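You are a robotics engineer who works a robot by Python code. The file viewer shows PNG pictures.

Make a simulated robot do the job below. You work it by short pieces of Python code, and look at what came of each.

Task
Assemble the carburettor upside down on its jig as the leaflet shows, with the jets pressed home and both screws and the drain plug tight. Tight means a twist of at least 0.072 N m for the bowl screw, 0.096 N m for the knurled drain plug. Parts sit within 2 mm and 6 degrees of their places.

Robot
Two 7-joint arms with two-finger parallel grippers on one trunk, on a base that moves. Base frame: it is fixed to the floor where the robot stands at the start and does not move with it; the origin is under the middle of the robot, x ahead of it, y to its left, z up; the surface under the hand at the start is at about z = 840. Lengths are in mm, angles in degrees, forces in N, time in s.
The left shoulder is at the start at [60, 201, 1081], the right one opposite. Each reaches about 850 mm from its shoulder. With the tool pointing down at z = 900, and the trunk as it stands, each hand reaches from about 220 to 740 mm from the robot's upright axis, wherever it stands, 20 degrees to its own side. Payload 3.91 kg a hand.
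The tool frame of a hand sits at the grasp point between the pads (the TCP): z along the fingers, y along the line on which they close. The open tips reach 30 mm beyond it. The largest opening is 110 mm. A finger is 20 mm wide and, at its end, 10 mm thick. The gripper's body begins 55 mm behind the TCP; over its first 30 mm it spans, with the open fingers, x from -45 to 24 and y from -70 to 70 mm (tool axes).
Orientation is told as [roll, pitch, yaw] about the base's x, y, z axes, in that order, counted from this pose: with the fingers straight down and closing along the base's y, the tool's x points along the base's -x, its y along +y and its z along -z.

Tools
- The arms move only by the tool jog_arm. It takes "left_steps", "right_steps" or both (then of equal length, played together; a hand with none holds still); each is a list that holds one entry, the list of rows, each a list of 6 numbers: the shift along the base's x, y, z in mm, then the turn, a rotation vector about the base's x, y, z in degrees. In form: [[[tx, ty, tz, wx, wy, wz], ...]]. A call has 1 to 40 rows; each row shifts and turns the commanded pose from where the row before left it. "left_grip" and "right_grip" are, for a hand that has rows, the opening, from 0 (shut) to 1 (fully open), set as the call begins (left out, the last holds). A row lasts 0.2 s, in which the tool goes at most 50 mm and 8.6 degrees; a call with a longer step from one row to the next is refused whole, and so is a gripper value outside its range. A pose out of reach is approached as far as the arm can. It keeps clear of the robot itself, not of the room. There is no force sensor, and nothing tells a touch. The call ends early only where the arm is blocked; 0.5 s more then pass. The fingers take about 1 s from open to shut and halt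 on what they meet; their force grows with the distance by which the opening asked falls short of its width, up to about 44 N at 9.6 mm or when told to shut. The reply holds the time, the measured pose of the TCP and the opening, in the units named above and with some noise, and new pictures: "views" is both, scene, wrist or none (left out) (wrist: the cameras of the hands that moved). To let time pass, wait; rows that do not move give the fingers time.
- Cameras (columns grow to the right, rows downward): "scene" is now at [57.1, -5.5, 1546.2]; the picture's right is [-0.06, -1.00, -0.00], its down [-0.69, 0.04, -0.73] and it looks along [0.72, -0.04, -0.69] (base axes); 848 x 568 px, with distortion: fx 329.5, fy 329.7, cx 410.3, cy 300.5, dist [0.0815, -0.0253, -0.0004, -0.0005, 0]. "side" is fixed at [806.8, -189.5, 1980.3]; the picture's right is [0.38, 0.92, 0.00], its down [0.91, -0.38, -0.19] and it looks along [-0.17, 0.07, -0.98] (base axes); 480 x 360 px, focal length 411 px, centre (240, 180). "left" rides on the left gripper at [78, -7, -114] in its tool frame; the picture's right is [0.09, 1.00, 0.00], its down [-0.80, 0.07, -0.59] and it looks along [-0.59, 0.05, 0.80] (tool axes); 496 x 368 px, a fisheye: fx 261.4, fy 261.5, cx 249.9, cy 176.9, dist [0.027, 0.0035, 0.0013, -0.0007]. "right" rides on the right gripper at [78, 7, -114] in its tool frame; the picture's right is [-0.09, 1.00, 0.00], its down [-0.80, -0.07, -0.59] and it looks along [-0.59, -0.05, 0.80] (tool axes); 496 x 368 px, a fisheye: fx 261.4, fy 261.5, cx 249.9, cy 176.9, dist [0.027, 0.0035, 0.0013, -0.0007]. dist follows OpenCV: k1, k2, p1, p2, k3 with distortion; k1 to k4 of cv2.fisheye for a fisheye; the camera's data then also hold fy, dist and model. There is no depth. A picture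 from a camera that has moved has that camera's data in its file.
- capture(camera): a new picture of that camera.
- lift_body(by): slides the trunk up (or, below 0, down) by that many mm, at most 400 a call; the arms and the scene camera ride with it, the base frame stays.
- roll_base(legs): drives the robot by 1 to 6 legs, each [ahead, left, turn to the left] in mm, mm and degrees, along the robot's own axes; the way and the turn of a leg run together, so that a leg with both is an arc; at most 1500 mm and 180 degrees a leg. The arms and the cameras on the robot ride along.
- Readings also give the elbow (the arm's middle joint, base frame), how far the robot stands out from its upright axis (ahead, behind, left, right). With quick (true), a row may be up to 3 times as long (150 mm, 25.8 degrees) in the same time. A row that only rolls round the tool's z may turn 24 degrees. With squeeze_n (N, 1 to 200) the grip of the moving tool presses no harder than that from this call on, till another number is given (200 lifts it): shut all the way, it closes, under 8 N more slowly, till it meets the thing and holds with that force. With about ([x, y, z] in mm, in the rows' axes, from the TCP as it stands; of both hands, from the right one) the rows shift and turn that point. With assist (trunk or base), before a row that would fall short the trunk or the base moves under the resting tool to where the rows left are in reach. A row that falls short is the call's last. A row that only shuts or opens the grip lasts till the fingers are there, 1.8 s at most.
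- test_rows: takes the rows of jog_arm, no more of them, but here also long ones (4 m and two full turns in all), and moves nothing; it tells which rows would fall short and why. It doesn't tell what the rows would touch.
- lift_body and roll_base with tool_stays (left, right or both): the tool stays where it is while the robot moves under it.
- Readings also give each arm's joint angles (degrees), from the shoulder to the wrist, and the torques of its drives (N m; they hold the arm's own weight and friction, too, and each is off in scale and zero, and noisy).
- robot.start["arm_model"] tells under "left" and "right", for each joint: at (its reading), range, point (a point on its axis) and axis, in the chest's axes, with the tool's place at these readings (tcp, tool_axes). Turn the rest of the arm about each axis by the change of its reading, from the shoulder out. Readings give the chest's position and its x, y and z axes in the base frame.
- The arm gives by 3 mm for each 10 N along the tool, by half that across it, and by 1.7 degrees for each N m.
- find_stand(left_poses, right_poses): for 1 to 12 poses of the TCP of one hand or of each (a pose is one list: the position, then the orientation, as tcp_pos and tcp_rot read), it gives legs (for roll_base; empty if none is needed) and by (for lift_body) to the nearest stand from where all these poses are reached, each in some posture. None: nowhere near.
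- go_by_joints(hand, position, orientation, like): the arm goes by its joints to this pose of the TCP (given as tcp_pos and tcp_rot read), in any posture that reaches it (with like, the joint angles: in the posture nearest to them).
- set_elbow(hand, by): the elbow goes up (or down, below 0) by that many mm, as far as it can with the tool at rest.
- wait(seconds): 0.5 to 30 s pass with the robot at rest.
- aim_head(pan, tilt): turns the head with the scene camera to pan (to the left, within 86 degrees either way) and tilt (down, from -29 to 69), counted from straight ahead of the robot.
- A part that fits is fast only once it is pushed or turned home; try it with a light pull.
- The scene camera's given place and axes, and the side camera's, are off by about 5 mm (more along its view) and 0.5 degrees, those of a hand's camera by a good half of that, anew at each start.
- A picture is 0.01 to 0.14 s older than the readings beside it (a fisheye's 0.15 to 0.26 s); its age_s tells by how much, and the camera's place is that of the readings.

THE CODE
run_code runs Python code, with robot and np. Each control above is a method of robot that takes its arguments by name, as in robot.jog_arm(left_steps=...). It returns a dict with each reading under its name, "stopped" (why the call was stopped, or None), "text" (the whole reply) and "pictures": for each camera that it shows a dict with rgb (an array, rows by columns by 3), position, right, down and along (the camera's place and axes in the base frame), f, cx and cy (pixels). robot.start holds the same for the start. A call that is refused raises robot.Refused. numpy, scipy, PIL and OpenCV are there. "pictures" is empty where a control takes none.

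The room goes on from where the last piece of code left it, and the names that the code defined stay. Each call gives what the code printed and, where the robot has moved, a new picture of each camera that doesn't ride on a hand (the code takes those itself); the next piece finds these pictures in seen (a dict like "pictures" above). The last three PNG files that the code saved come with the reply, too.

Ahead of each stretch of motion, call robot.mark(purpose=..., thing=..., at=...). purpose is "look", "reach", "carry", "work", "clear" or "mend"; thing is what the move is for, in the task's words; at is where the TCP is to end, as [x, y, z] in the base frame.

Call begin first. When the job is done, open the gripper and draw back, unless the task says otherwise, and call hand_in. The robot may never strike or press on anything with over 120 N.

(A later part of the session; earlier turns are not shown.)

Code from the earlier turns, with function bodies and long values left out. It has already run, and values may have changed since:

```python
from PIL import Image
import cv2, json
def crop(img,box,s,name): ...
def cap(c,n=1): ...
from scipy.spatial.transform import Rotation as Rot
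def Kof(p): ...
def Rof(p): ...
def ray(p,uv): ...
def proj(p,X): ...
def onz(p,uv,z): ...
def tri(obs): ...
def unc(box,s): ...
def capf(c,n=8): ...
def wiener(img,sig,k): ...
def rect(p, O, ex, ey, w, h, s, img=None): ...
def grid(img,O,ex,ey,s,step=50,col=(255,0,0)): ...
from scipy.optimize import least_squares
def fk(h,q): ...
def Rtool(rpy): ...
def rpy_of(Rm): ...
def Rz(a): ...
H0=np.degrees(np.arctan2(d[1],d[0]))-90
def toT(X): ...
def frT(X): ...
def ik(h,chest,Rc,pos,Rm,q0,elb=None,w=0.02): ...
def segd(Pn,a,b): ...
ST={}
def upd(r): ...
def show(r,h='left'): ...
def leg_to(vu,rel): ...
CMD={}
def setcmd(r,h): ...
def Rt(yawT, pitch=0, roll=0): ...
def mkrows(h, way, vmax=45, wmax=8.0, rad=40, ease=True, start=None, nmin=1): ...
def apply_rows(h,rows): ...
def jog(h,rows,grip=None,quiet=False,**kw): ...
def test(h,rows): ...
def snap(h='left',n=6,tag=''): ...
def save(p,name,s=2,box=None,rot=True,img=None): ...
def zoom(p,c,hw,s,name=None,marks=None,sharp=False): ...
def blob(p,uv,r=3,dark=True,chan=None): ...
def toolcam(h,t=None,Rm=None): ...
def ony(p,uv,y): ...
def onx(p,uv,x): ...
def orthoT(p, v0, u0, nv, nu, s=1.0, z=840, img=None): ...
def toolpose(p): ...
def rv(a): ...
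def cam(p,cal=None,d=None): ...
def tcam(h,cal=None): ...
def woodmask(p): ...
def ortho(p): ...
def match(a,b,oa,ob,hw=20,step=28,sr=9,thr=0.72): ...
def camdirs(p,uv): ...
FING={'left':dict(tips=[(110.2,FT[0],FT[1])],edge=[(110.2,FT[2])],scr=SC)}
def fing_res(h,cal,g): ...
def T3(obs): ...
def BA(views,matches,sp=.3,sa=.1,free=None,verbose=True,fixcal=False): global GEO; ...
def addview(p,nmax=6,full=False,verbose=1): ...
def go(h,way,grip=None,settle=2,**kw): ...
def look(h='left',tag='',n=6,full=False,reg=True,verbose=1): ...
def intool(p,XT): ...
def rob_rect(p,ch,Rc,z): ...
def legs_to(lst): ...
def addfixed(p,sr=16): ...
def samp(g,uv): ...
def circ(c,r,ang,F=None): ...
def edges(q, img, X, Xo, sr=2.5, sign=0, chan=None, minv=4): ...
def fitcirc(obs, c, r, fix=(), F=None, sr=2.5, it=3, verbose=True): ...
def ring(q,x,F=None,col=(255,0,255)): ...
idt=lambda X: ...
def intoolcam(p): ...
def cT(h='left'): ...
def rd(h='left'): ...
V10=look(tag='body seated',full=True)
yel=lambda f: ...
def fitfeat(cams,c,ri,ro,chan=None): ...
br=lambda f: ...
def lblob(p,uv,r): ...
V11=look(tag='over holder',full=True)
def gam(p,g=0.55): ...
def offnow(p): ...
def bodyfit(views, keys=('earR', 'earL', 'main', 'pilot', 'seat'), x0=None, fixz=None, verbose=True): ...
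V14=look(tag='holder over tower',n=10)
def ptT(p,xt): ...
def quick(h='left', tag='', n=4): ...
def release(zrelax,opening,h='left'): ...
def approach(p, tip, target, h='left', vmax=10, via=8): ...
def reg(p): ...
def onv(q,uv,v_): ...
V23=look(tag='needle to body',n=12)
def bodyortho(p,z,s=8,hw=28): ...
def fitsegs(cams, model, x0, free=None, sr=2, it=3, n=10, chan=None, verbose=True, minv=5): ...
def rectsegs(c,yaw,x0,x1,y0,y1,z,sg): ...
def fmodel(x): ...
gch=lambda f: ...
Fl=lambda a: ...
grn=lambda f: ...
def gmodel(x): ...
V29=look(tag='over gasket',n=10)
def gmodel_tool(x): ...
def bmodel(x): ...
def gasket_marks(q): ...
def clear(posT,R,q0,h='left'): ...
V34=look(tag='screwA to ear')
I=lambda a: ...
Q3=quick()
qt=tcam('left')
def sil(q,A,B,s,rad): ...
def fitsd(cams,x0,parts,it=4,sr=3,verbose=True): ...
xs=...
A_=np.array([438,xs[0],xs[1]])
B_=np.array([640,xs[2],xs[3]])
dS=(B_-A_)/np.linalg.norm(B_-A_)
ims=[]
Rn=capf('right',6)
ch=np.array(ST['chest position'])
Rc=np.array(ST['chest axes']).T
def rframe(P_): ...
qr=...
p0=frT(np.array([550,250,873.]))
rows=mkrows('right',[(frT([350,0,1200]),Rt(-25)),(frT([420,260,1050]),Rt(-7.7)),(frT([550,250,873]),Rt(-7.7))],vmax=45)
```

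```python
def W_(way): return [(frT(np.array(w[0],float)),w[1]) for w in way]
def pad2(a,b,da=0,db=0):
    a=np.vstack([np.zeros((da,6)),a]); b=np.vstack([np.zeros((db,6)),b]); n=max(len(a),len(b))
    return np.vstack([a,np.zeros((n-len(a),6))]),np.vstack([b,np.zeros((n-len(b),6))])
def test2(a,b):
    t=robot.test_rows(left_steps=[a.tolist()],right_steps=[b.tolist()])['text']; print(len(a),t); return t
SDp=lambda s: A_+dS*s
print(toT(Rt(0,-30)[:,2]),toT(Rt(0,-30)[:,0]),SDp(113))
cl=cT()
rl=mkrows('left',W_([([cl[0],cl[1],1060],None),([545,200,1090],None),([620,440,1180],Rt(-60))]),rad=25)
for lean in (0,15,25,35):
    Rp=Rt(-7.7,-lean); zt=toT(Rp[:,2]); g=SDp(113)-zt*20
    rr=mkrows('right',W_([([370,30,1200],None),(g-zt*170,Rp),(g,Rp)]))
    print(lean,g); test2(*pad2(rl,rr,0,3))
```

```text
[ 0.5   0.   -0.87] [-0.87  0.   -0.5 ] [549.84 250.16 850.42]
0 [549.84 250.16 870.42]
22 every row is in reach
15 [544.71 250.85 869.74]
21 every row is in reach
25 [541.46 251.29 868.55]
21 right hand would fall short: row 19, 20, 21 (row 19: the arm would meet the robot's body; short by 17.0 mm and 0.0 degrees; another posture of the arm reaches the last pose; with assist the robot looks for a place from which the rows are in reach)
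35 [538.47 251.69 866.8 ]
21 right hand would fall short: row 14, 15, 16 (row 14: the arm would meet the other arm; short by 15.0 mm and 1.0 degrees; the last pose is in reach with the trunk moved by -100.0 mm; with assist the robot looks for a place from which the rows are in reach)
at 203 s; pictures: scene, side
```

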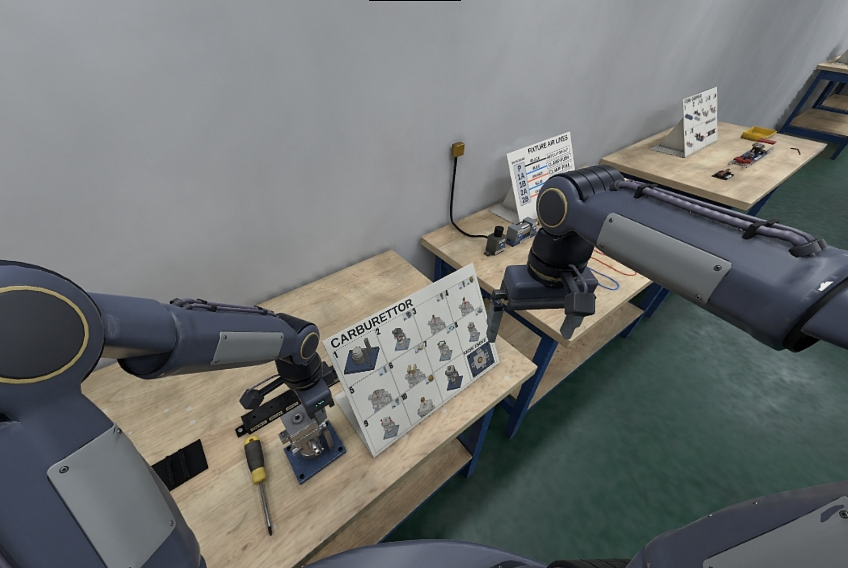

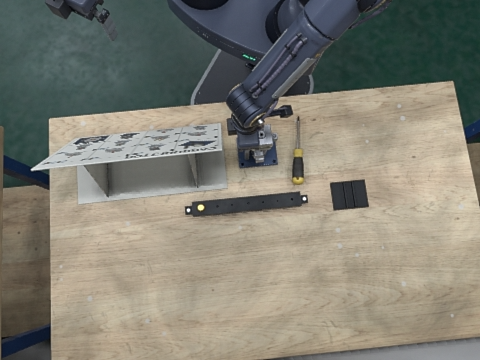

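```python
LEAN=6.; SG=113.; DG=23.
Rp=Rt(-7.7,-LEAN); zt=toT(Rp[:,2]); gR=SDp(SG)-zt*DG; a_t=Rp.T@frT(dS); print(gR,a_t)
ang=np.degrees(np.arccos(a_t[2]))
def hand_pose(Pc,az):
    Rh=Rt(az,-(180-ang)); return np.array(Pc,float)-toT(Rh[:,2])*DG,Rh
print(toT(hand_pose([0,0,0],60)[1]@a_t))
def longrows(h,way,start=None):
    p,R_=start or CMD[h]; out=[]
    for P_,Rn_ in way:
        P_=p if P_ is None else frT(np.array(P_,float)); Rn_=R_ if Rn_ is None else Rn_
        out.append(np.r_[P_-p,np.degrees(Rot.from_matrix(Rn_@R_.T).as_rotvec())]); p,R_=P_,Rn_
    return np.array(out)
for Pc,az in [((540,280,1110),50),((560,280,1110),40),((540,260,1130),45),((520,270,1110),60),((580,260,1110),30)]:
    ph,Rh=hand_pose(Pc,az); Pc=np.array(Pc,float); gl=Pc+[0,0,66]; psi=az+90-360*0
    psi=90
    wl=[([cl[0],cl[1],1060],None),([560,260,1130],Rt(-30)),([600,400,1260],Rt(30)),(None,Rt(psi)),(None,None),(None,None),(None,None),(gl+[0,0,90],None),(gl,None)]
    wr=[(None,None),([350,-100,1215],Rt(-25)),([400,100,1150],Rt(-15)),(gR-zt*170,Rp),(gR,Rp),(gR+[0,0,120],None),(ph,Rh),(None,None),(None,None)]
    print(Pc,az,end=' '); test2(longrows('left',wl),longrows('right',wr))
    qq,e,pts=ik('right',ch,Rc,frT(ph),Rh,np.array([-50,60,20,80,-35,20,50.])); print('   R',qq.round(0),round(e,1),toT(pts[3]).round(0),toT(pts[5]).round(0))
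    qq,e,pts=ik('left',ch,Rc,frT(gl),Rt(psi),np.array([0,10,-5,100,-20,70,130.])); print('   L',qq.round(0),round(e,1),toT(pts[3]).round(0),toT(pts[5]).round(0))
```

```text
[547.46 250.48 873.29] [-1.    0.    0.05]
[-0.  0.  1.]
[ 540.  280. 1110.] 50 9 every row is in reach
   R [-40.  62.  10. 110. -37. -61.  -5.] 0.0 [ 303.  -37. 1360.] [ 394.  106. 1098.]
   L [  0.  -9.  -6. 112. -22.  76. 122.] 0.0 [ 285.  441. 1459.] [ 540.  280. 1381.]
[ 560.  280. 1110.] 40 9 every row is in reach
   R [-53.  62.   2. 109. -20. -65.  -5.] 0.0 [ 289.   23. 1373.] [ 386.  134. 1098.]
   L [  1.  -6.  -7. 109. -21.  75. 120.] 0.0 [ 300.  432. 1461.] [ 560.  280. 1381.]
[ 540.  260. 1130.] 45 9 every row is in reach
   R [-44.  57.   7. 114. -30. -62.  -4.] 0.0 [ 281.  -28. 1385.] [ 379.   99. 1118.]
   L [ -2.  -7.  -3. 108. -21.  79. 126.] 0.0 [ 291.  439. 1459.] [ 540.  260. 1401.]
[ 520.  270. 1110.] 60 9 every row is in reach
   R [-27.  63.  20. 109. -57. -53.  -1.] 0.0 [ 309. -101. 1338.] [ 406.   73. 1098.]
   L [ -1. -11.  -4. 115. -21.  76. 126.] 0.0 [ 275.  448. 1457.] [ 520.  270. 1381.]
[ 580.  260. 1110.] 30 9 every row is in reach
   R [-61.  63.  -6. 108.  -5. -67.  -3.] 0.0 [ 273.   65. 1378.] [ 383.  146. 1098.]
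   L [  1.  -1.  -6. 105. -21.  75. 122.] 0.0 [ 323.  418. 1462.] [ 580.  260. 1381.]
at 203 s; pictures: scene, side
```

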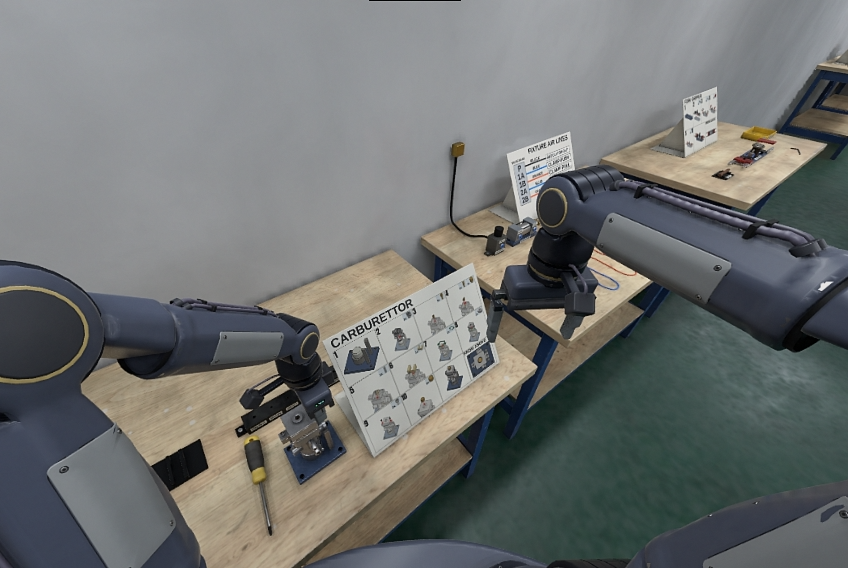

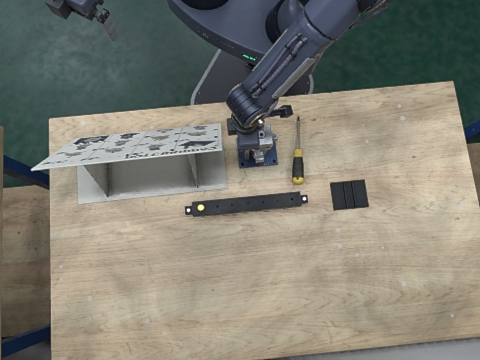

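```python
PC=np.array([570,290,1125.]); AZ=30.; PSI=120.
ph,Rh=hand_pose(PC,AZ); gl=PC+[0,0,66]; preL=gl+[0,0,95]
cl=cT()
rl=mkrows('left',W_([([cl[0],cl[1],1045],Rt(-90)),([cl[0]+5,cl[1]+10,1085],Rt(-86)),([560,265,1230],Rt(-50)),([566,280,1262],Rt(35)),(preL,Rt(PSI))]),rad=25,wmax=8.4)
rr=mkrows('right',W_([([370,30,1190],Rt(-20)),([470,250,1060],Rp),(gR-zt*110,Rp),(gR-zt*45,Rp)]),vmax=40,rad=50)
a_,b_=pad2(rl,rr,0,len(rl)-len(rr)); test2(a_,b_)
PL=toT(CMD['left'][0]+np.cumsum(a_[:,:3],0)); PR=toT(CMD['right'][0]+np.cumsum(b_[:,:3],0))
print(np.c_[PL,np.cumsum(a_[:,5]),PR].round(0))
```

```text
29 every row is in reach
[[ 528.  103. 1031.    0.  314. -211. 1227.]
 [ 532.  111. 1074.    3.  314. -211. 1227.]
 [ 537.  137. 1108.   10.  314. -211. 1227.]
 [ 543.  169. 1138.   17.  314. -211. 1227.]
 [ 549.  200. 1168.   25.  314. -211. 1227.]
 [ 554.  232. 1198.   32.  314. -211. 1227.]
 [ 560.  262. 1229.   40.  314. -211. 1227.]
 [ 561.  266. 1234.   48.  314. -211. 1227.]
 [ 561.  267. 1236.   56.  314. -211. 1227.]
 [ 562.  269. 1239.   64.  314. -211. 1227.]
 [ 562.  271. 1242.   72.  318. -190. 1224.]
 [ 563.  272. 1245.   81.  327. -152. 1218.]
 [ 563.  274. 1248.   89.  336. -114. 1212.]
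 [ 564.  275. 1252.   97.  345.  -76. 1206.]
 [ 565.  277. 1255.  105.  354.  -38. 1201.]
 [ 565.  278. 1258.  114.  363.   -0. 1194.]
 [ 566.  279. 1261.  122.  374.   36. 1183.]
 [ 566.  280. 1263.  130.  388.   69. 1167.]
 [ 567.  281. 1266.  138.  402.  101. 1148.]
 [ 567.  282. 1268.  146.  416.  132. 1130.]
 [ 567.  283. 1270.  155.  431.  164. 1111.]
 [ 568.  284. 1273.  163.  445.  195. 1092.]
 [ 568.  285. 1275.  171.  460.  226. 1073.]
 [ 569.  286. 1277.  179.  482.  246. 1047.]
 [ 569.  287. 1280.  187.  507.  251. 1017.]
 [ 569.  288. 1282.  196.  530.  252.  985.]
 [ 570.  289. 1284.  204.  540.  252.  947.]
 [ 570.  290. 1286.  208.  542.  251.  926.]
 [ 570.  290. 1286.  210.  543.  251.  918.]]
at 203 s; pictures: scene, side
```

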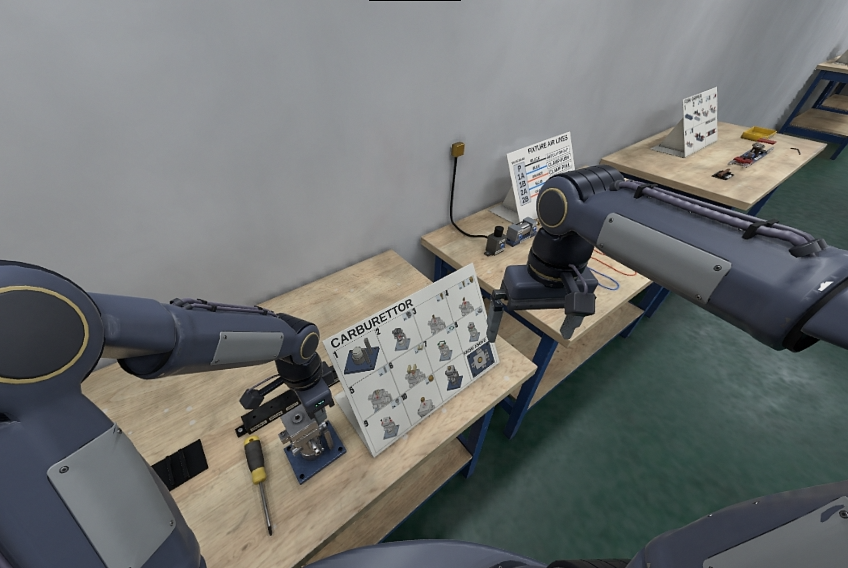

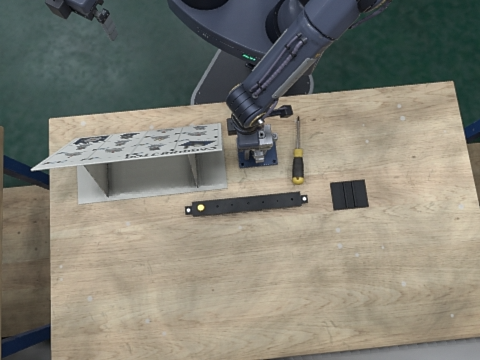

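```python
def jog2(a,b,gl_=None,gr_=None,quiet=False,**kw):
    k=dict(left_steps=[np.array(a).tolist()],right_steps=[np.array(b).tolist()])
    if gl_ is not None: k['left_grip']=gl_/110.
    if gr_ is not None: k['right_grip']=gr_/110.
    r=upd(robot.jog_arm(**k,**kw)); apply_rows('left',np.array(a)); apply_rows('right',np.array(b))
    if r['stopped'] or 'commanded pose' in r['text'] or 'short' in r['text']:
        print('!!',r['stopped'],r['text'].splitlines()[-1])
    for h in('left','right'):
        dp=toT(np.array(r[h+'_tcp_pos'])-CMD[h][0]); dr=np.degrees(Rot.from_matrix(Rtool(r[h+'_tcp_rot'])@CMD[h][1].T).as_rotvec())
        if not quiet: print(h,'t',r['t'],'T',toT(r[h+'_tcp_pos']),'meas-cmd',dp,toT(dr),'w',r[h+'_gripper_width'],'q',r[h+'_joint angles'],'elb',toT(r[h+'_elbow']).round(0))
    return r
rl=mkrows('left',W_([([cl[0],cl[1],1045],Rt(-90)),([cl[0]+5,cl[1]+12,1085],Rt(-82)),([556,235,1215],Rt(5)),(preL,Rt(PSI))]),rad=25,wmax=8.4)
a_,b_=pad2(rl,rr,0,len(rl)-len(rr)); t_=test2(a_,b_)
if 'every row' in t_:
    robot.mark(purpose='reach',thing='screwdriver',at=frT(gR).tolist())
    z2=np.zeros((2,6))
    r=jog2(np.vstack([a_,z2]),np.vstack([b_,z2]),gr_=54)
    R1=capf('right',6); S6=capf('side',4)
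    zoom(R1,(250,130),(130,125),4,'a.png',marks=[(proj(R1,frT(np.array([SDp(s) for s in range(40,205,5)]))),(255,0,255))])
    V37=look(tag='wait'); save(V37,'b.png',s=2)
```

```text
28 every row is in reach
left t 209.3 T [ 570.05  288.24 1286.2 ] meas-cmd [ 0.05 -1.76  0.2 ] [-0.15  0.26 -0.  ] w 21.0 q [-8.7, -6.6, -10.0, 89.2, -21.3, 96.5, 149.6] elb [ 298.  442. 1458.]
right t 209.3 T [541.91 252.17 918.7 ] meas-cmd [-0.89  1.07  0.65] [-0.09  0.11  0.19] w 54.3 q [-50.8, 80.6, 19.3, 65.0, -41.5, 56.0, 59.6] elb [ 344.   55. 1283.]
matches [165, 51, 53, 44, 45, 37]
  view wait dT [2.72 0.67 0.94] [-0.02  0.03 -0.06] sd [0.21 0.32 0.18 0.04 0.02 0.01]
median res 0.98
tool T [ 571.56  288.72 1286.93] (read [ 568.83  288.05 1285.99] ) off [ 1.56 -1.28  0.93] rot off [-0.02  0.27  0.  ]
at 209 s; pictures: scene, side, a.png, b.png
```

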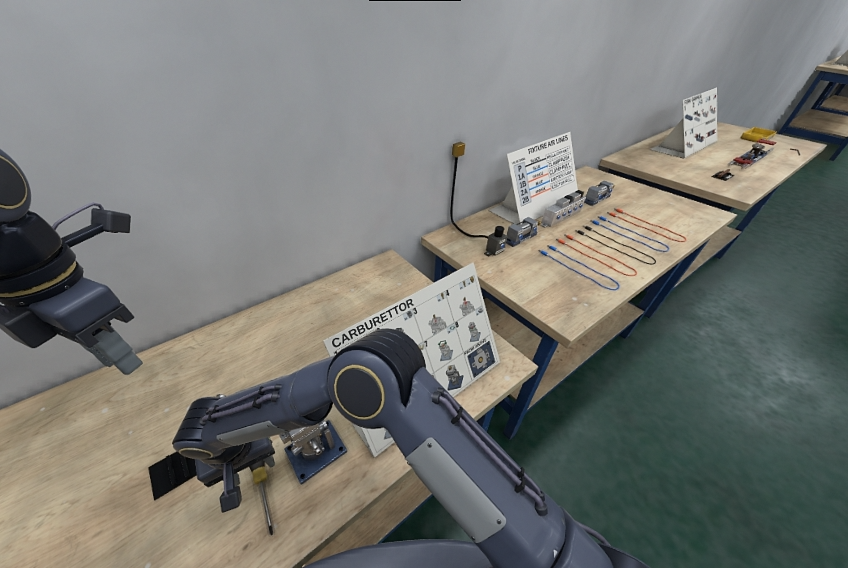

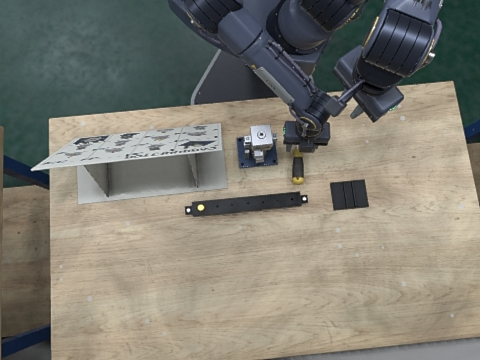

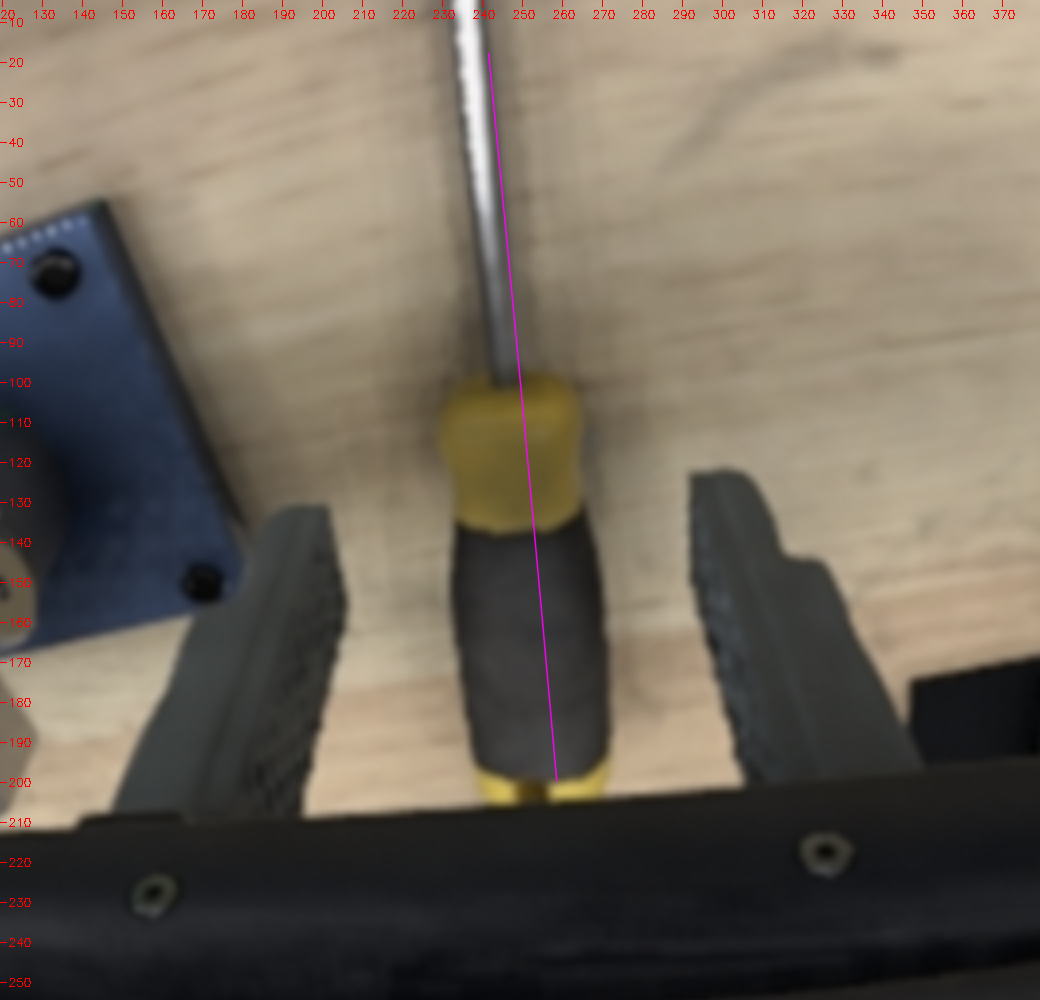

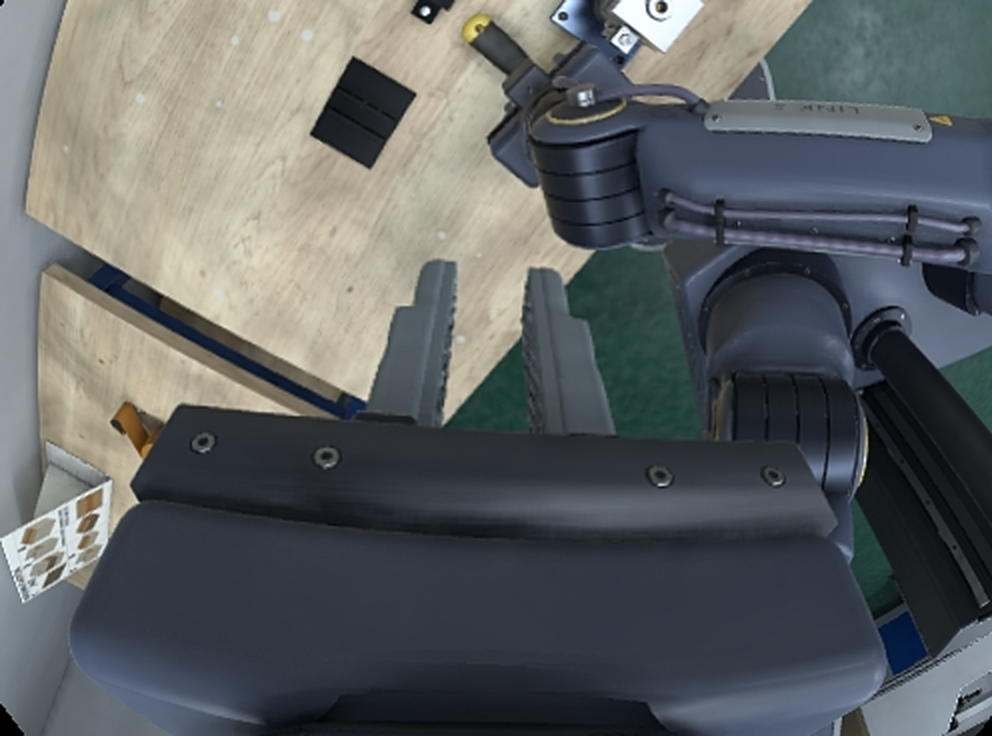

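```python
r=go('right',[(gR+[0,0,0.3],Rp)],vmax=22,settle=2)
R2=capf('right',6)
zoom(R2,(250,130),(100,90),5,'a.png')
print(r['right_joint torques'])
```

```text
right t 210.3 T [545.59 250.06 874.3 ] meas-cmd [-1.87 -0.41  0.71] [-0.17  0.22  0.08] w 54.3 q [-49.8, 86.2, 19.0, 62.7, -44.2, 52.9, 60.3] elb [ 352.   58. 1254.]
[-4.83, -19.8, 3.25, -4.62, -0.12, -0.18, 0.1]
at 210 s; pictures: scene, side, a.png
```

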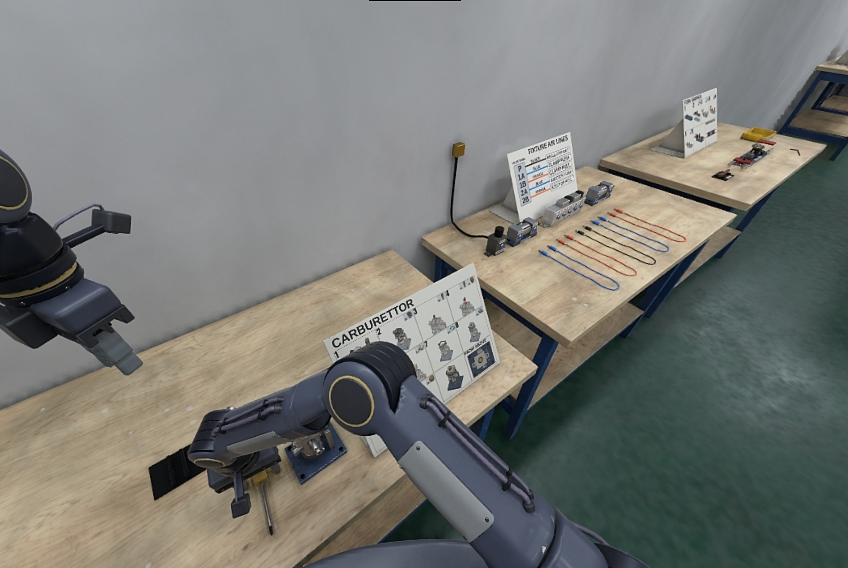

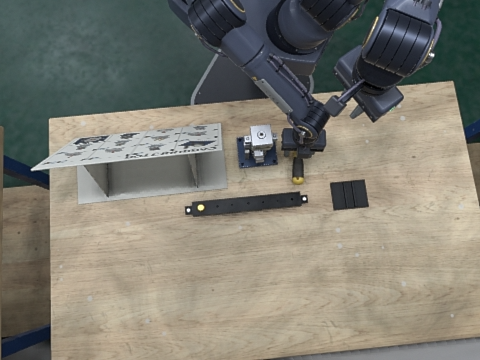

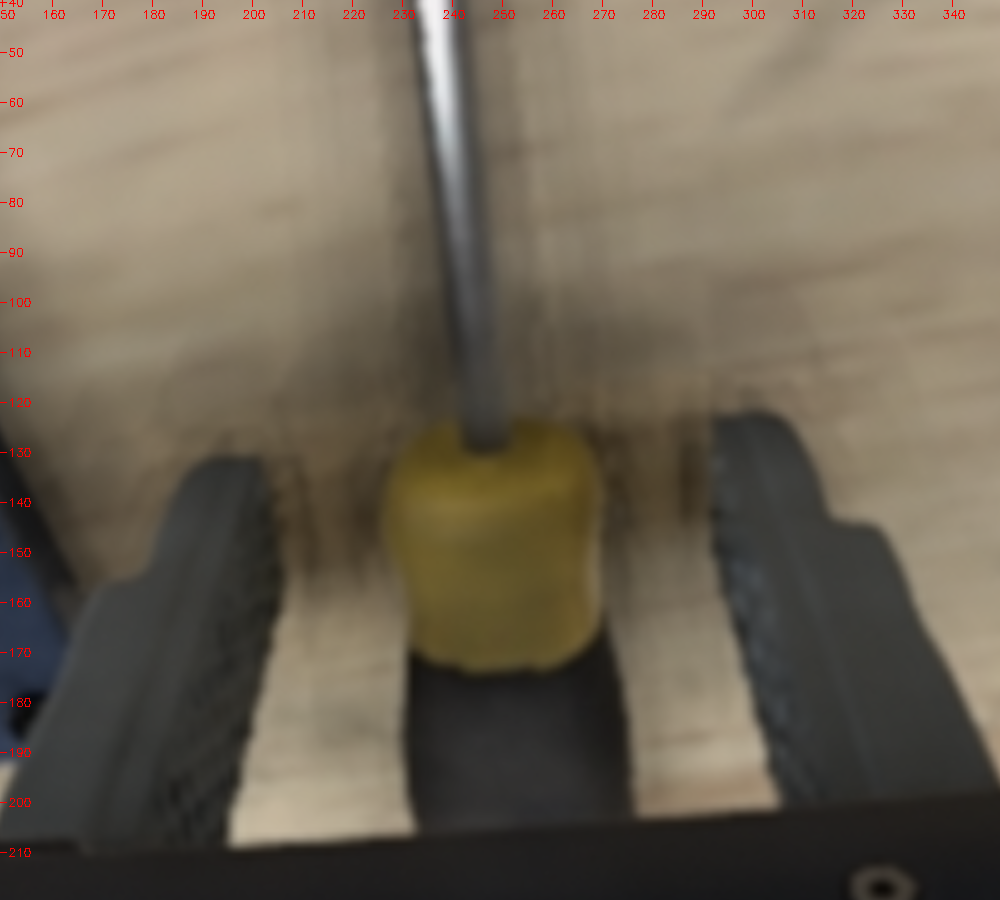

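```python
r=jog('right',np.zeros((1,6)),grip=0)
R3=capf('right',6)
zoom(R3,(250,110),(100,110),4.5,'a.png')
cR0=(CMD['right'][0].copy(),CMD['right'][1].copy())
cr_=cT('right')
wayUp=[(cr_+[0,0,45],Rp),([552,275,1010],Rt(5,-30)),(ph,Rh)]
rr=mkrows('right',W_(wayUp),rad=30,vmax=35); test('right',rr)
def sdpath(h,rows,pt,ax):
    p,R_=CMD[h]; out=[]
    for w in rows:
        p=p+w[:3]; R_=Rot.from_rotvec(np.radians(w[3:])).as_matrix()@R_
        out.append(np.r_[toT(p),toT(p+R_@(pt-ax*115)),toT(p+R_@(pt+ax*91)),toT(p+R_@[85,0,-114])])
    return np.array(out)
print(sdpath('right',rr,np.array([0,0,DG]),a_t).round(0))
```

```text
right t 211.5 T [545.84 249.93 874.7 ] meas-cmd [-1.62 -0.55  1.11] [-0.07  0.21  0.09] w 26.4 q [-49.7, 86.1, 19.0, 62.7, -44.1, 52.9, 60.2] elb [ 355.   59. 1257.]
15 rows: every row is in reach
[[ 547.  251.  893.  436.  266.  864.  640.  238.  874.  452.  263.  997.]
 [ 548.  253.  925.  437.  267.  893.  641.  242.  910.  449.  265. 1027.]
 [ 549.  259.  952.  442.  266.  906.  644.  254.  948.  438.  264. 1040.]
 [ 550.  266.  978.  450.  266.  920.  645.  267.  986.  429.  264. 1053.]
 [ 551.  272. 1005.  459.  266.  935.  644.  279. 1024.  423.  263. 1064.]
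 [ 552.  275. 1021.  469.  266.  940.  641.  285. 1052.  417.  257. 1063.]
 [ 552.  276. 1034.  480.  267.  943.  636.  289. 1076.  414.  250. 1059.]
 [ 551.  276. 1047.  492.  268.  948.  629.  291. 1100.  413.  244. 1054.]
 [ 551.  277. 1061.  505.  270.  955.  621.  293. 1123.  415.  238. 1049.]
 [ 551.  277. 1074.  518.  273.  963.  612.  294. 1145.  419.  233. 1044.]
 [ 551.  277. 1087.  532.  276.  973.  602.  294. 1166.  426.  229. 1040.]
 [ 550.  278. 1101.  546.  281.  985.  591.  293. 1185.  435.  226. 1036.]
 [ 550.  278. 1114.  560.  286.  998.  579.  292. 1203.  446.  224. 1034.]
 [ 550.  278. 1121.  567.  289. 1007.  572.  290. 1213.  453.  224. 1033.]
 [ 550.  279. 1124.  570.  290. 1010.  570.  290. 1216.  455.  224. 1033.]]
at 212 s; pictures: scene, side, a.png
```

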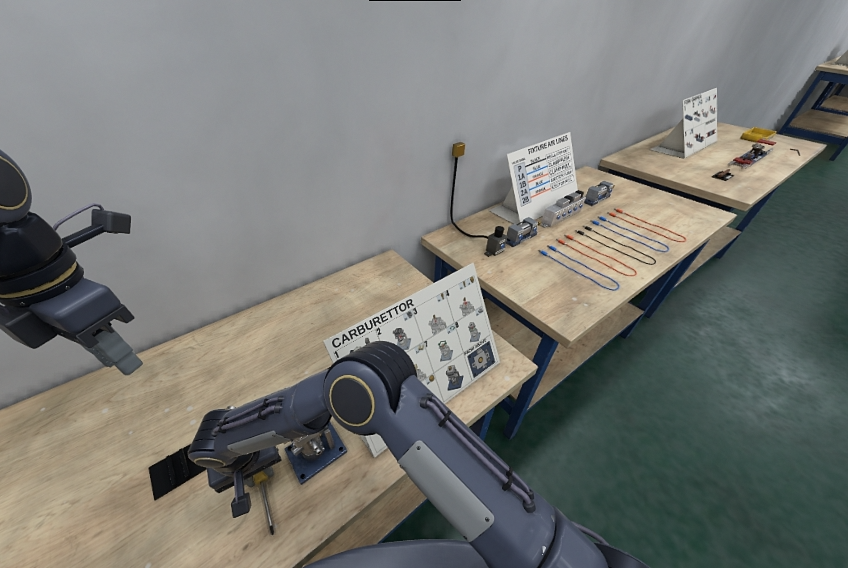

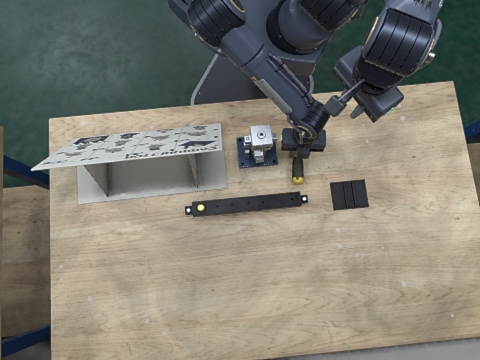

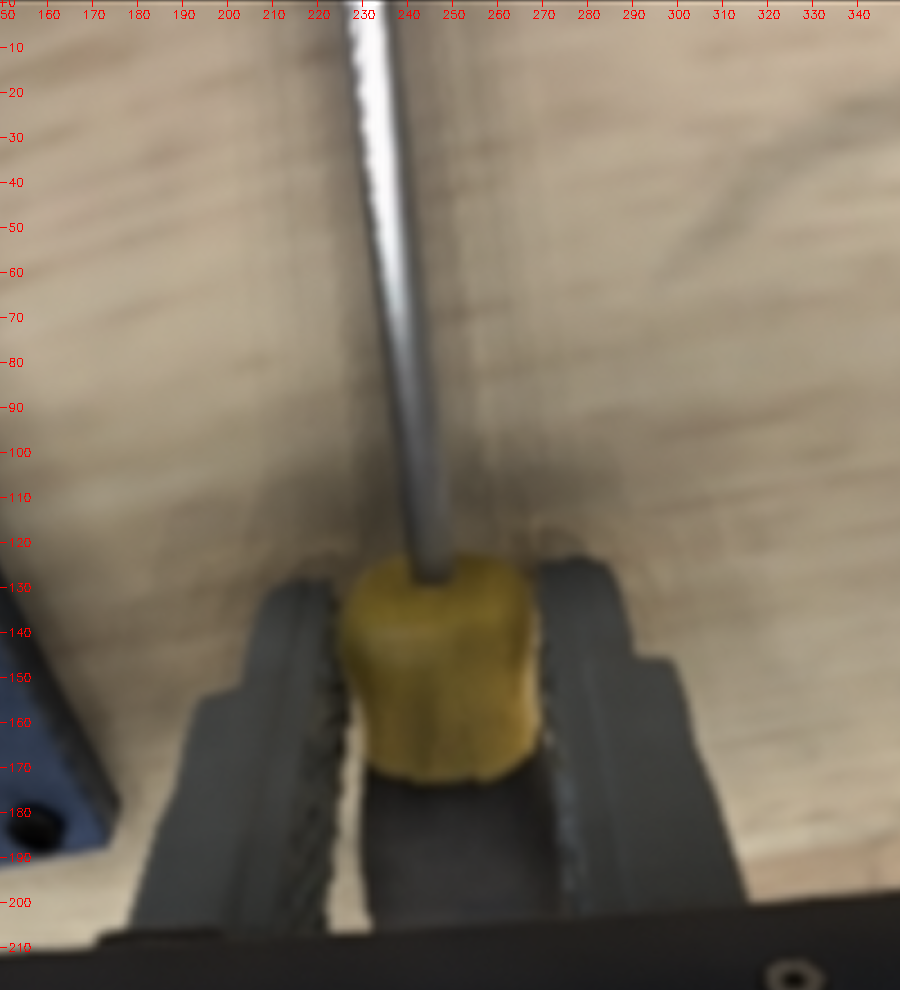

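```python
robot.mark(purpose='carry',thing='screwdriver',at=frT(ph).tolist())
b_=np.vstack([rr,np.zeros((3,6))])
r=jog2(np.zeros_like(b_),b_,gl_=56)
V38=quick(tag='handover 1',n=6); save(V38,'a.png',s=2)
q=cam(V38)
zoom(V38,(248,100),(60,75),7,'b.png',marks=[(proj(q,frT(np.array([PC+[0,0,s-SG] for s in range(-2,205,5)]))),(255,0,255))])
R4=capf('right',6); print(np.abs(R4['f32']-R3['f32'])[130:200,232:265].mean())
Image.fromarray(np.hstack([zoom(p,(248,110),(50,110),4) for p in (R3,R4)])).save('c.png')
```

```text
left t 216.5 T [ 568.53  288.4  1287.2 ] meas-cmd [-1.47 -1.6   1.2 ] [ 0.31  0.06 -0.  ] w 55.7 q [-8.8, -6.7, -9.7, 89.4, -21.7, 96.6, 149.8] elb [ 299.  442. 1459.]
right t 216.5 T [ 549.74  278.75 1125.5 ] meas-cmd [-0.37  0.24  1.72] [-0.36  0.09  0.19] w 26.4 q [-83.5, 65.8, -25.9, 108.3, 3.3, -64.2, 14.3] elb [ 200.  163. 1380.]
  tool T [ 569.5   287.56 1287.51] off [-0.5  -2.44  1.51] rot off [ 0.36  0.   -0.03] n 349 torq [-1.81, -2.71, 2.98, -6.05, 0.06, -0.03, -0.1]
20.672583
at 217 s; pictures: scene, side, a.png, b.png, c.png
```

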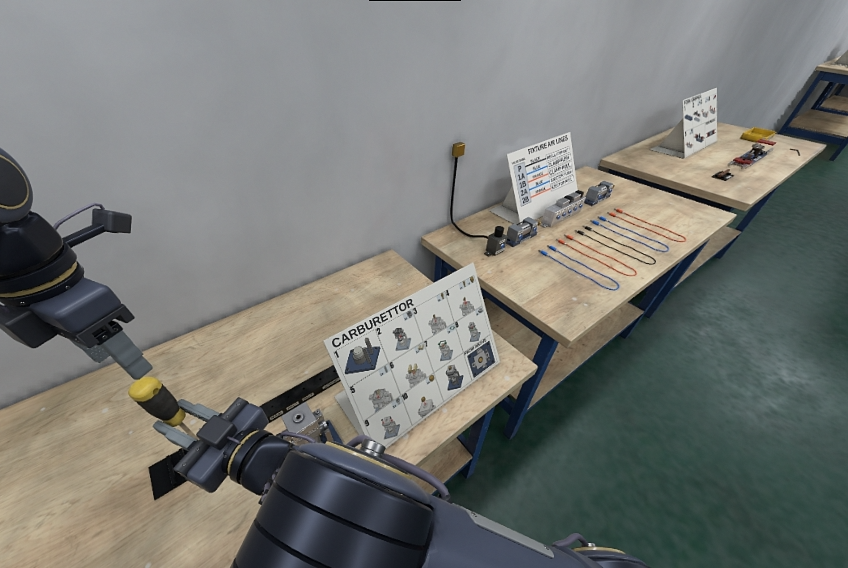

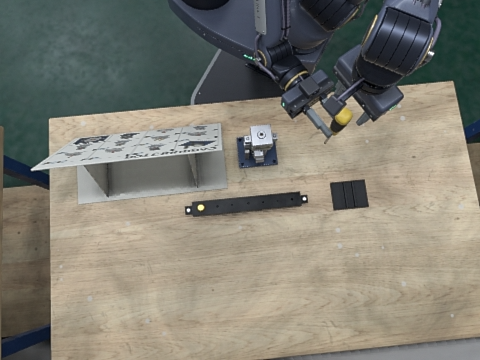

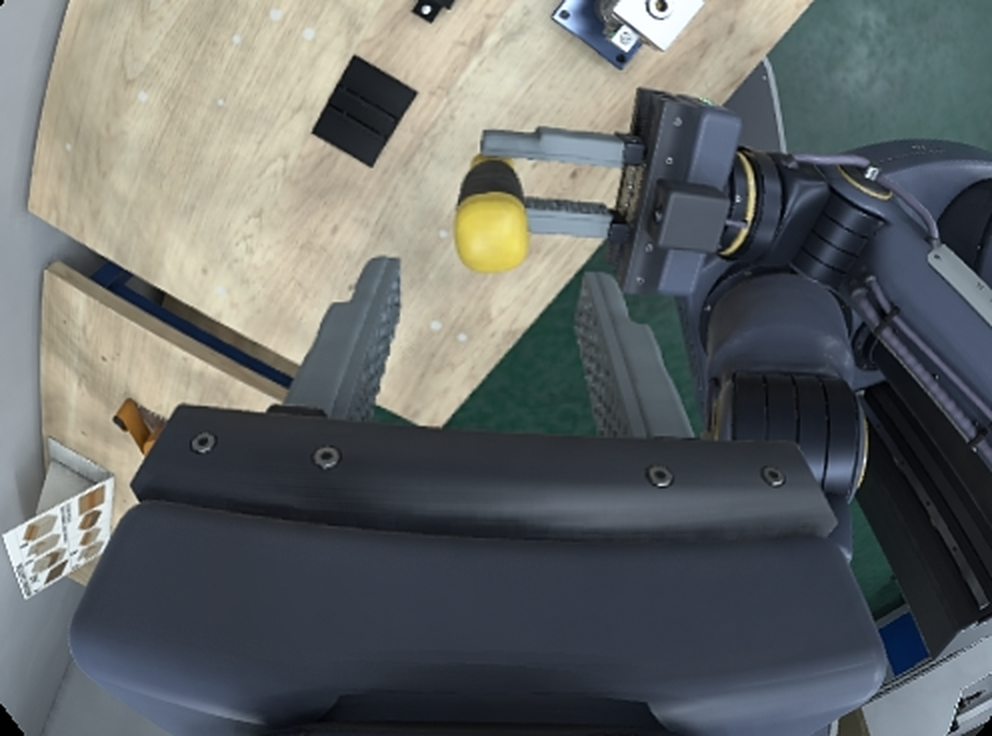

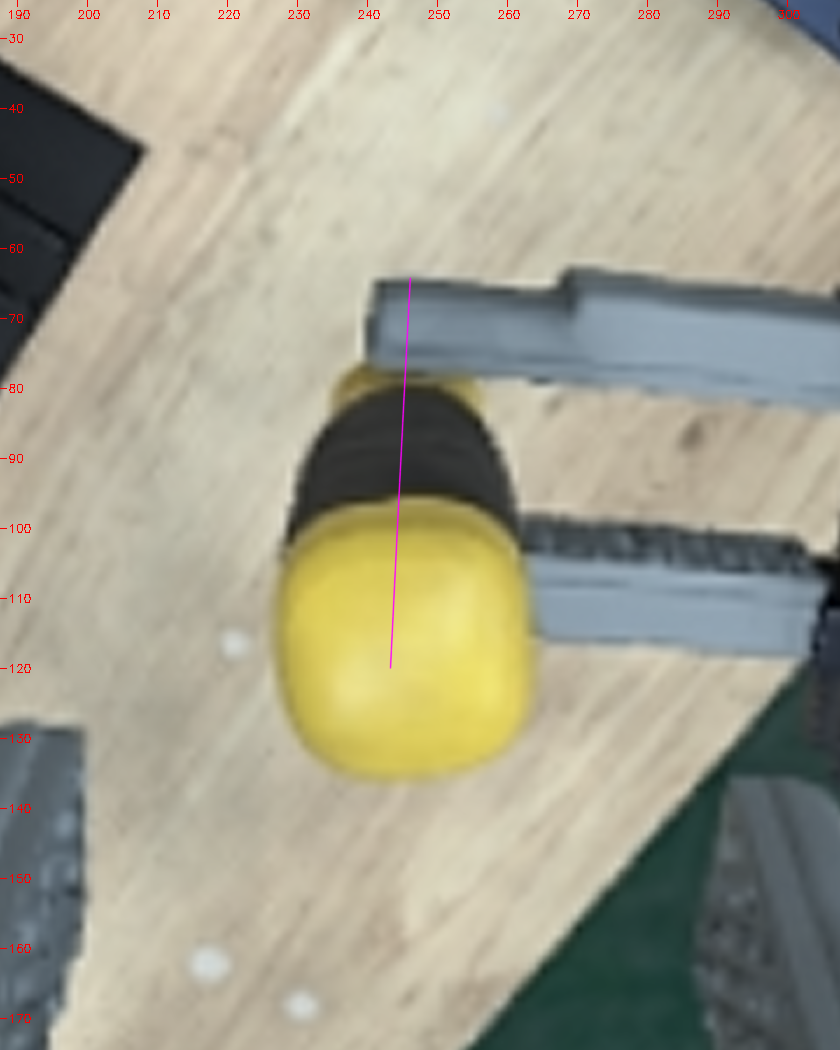

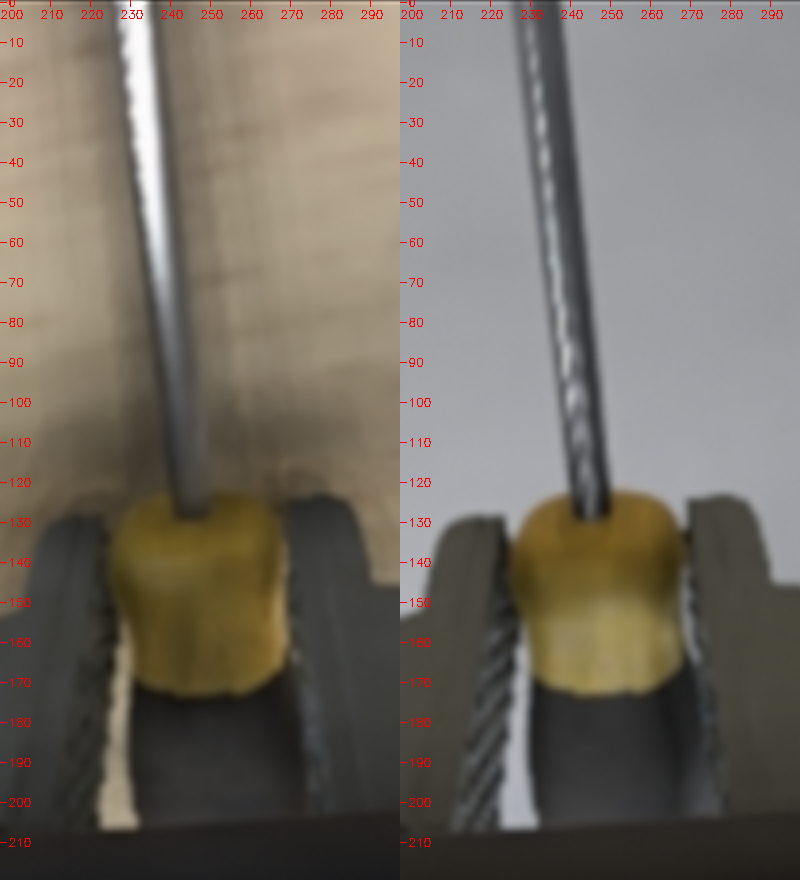

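```python
q=cam(V38); tL,RL=q['T']
for uv in [(255,77.8),(290,81.3),(268,104.7),(295,106.8)]:
    X=onz(q,uv,1135.8); print(uv,toT(X),(X-tL)@RL)
# right camera in its tool frame
def rtoolcam(p):
    Rr_=Rtool(ST['right_tcp_rot']); t_=np.array(ST['right_tcp_pos']); o=dict(p)
    o['position']=(p['position']-t_)@Rr_
    for k in('right','down','along'): o[k]=np.array(p[k])@Rr_
    return o
qr_=rtoolcam(R4); print(qr_['position'],qr_['right'],qr_['down'],qr_['along'])
g=R4['f32'].mean(2); pts_=[]
for y in range(4,120,8):
    xs_=np.arange(215,265); row=g[y-1:y+2,215:265].mean(0); bg=np.linspace(row[:4].mean(),row[-4:].mean(),len(row)); d_=bg-row
    c0=231.3+y*0.112; l=np.arange(c0-9,c0,.1); rr_=np.arange(c0+9,c0,-.1)
    f=lambda x:np.interp(x,xs_,d_)
    th=25; xl=l[np.argmax(f(l)>th)]; xr=rr_[np.argmax(f(rr_)>th*1.5)]
    X=onz(qr_,((xl+xr)/2,y),22.); X=onz(qr_,((xl+xr)/2,y),23-0.05*X[0]); pts_.append(X)
pts_=np.array(pts_); pf_=np.polyfit(pts_[:,0],pts_[:,1],1); print('shaft y(x)',pf_,np.degrees(pf_[0]),pts_[[0,-1]])
print('tips',onz(qr_,(223,128.5),30),onz(qr_,(269.3,124),30))
print('screws',onx(qr_,(157.8,227.8),24),onx(qr_,(325.8,217.5),24))
print('left screws',[onx(tcam('left'),uv,24) for uv in FING['left']['scr'][1]])
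print(toT(Rtool(ST['right_tcp_rot'])@a_t))
```

```text
(255, 77.8) [ 568.54  273.91 1135.8 ] [ 12.17   8.12 151.62]
(290, 81.3) [ 537.28  255.66 1135.8 ] [ 12.36  44.32 151.51]
(268, 104.7) [ 539.94  290.04 1135.8 ] [-16.09  24.84 151.72]
(295, 106.8) [ 514.93  274.67 1135.8 ] [-15.28  54.18 151.62]
[  79.63    8.32 -113.56] [-0.09  1.    0.  ] [-0.8  -0.07 -0.6 ] [-0.6  -0.06  0.8 ]
shaft y(x) [ 0.   -0.55] 0.17619552987451767 [[82.15 -0.31 18.89]
 [21.56 -0.55 21.92]]
tips [ 11.08 -14.78  30.  ] [11.58 13.47 30.  ]
screws [ 24.   -25.39 -61.6 ] [ 24.    25.5  -61.19]
left screws [array([ 24.  , -24.62, -63.39]), array([ 24.  ,  24.52, -63.39])]
[0.   0.01 1.  ]
at 217 s; pictures: none, as the robot has not moved
```

```python
axp=ptT(V38,[-1.75,1.2,162]); print(axp)
robot.mark(purpose='reach',thing='screwdriver',at=frT([axp[0],axp[1],1192]).tolist())
r=go('left',[([axp[0]-.3,axp[1]+1.2,1191.3],Rt(PSI))],vmax=30,settle=3)
V39=quick(tag='handover 2',n=6); qt=intoolcam(V39)
mk=[(proj(qt,np.array([[0,0,z_] for z_ in range(-25,182,3)])),(255,0,255))]
Image.fromarray(np.hstack([zoom(gam(V39,.8),(246,140),(60,85),6),zoom(gam(V39,.8),(246,140),(60,85),6,marks=mk)])).save('a.png')
print(r['right_tcp_pos'],r['right_tcp_rot'])
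```

```text
[ 567.58  289.49 1125.52]
left t 218.2 T [ 567.41  289.   1191.9 ] meas-cmd [ 0.13 -1.69  0.6 ] [ 0.26  0.15 -0.  ] w 55.7 q [-5.5, -6.2, -13.2, 105.3, -22.1, 78.9, 149.6] elb [ 299.  439. 1458.]
  tool T [ 567.58  288.02 1192.88] off [ 0.29 -2.67  1.58] rot off [ 0.35  0.01 -0.02] n 317 torq [-2.01, -3.59, 2.91, -6.16, 0.06, 0.03, -0.09]
[607.4, 104.9, 1125.5] [-174.9, -87.0, -172.3]
at 218 s; pictures: scene, side, a.png
```

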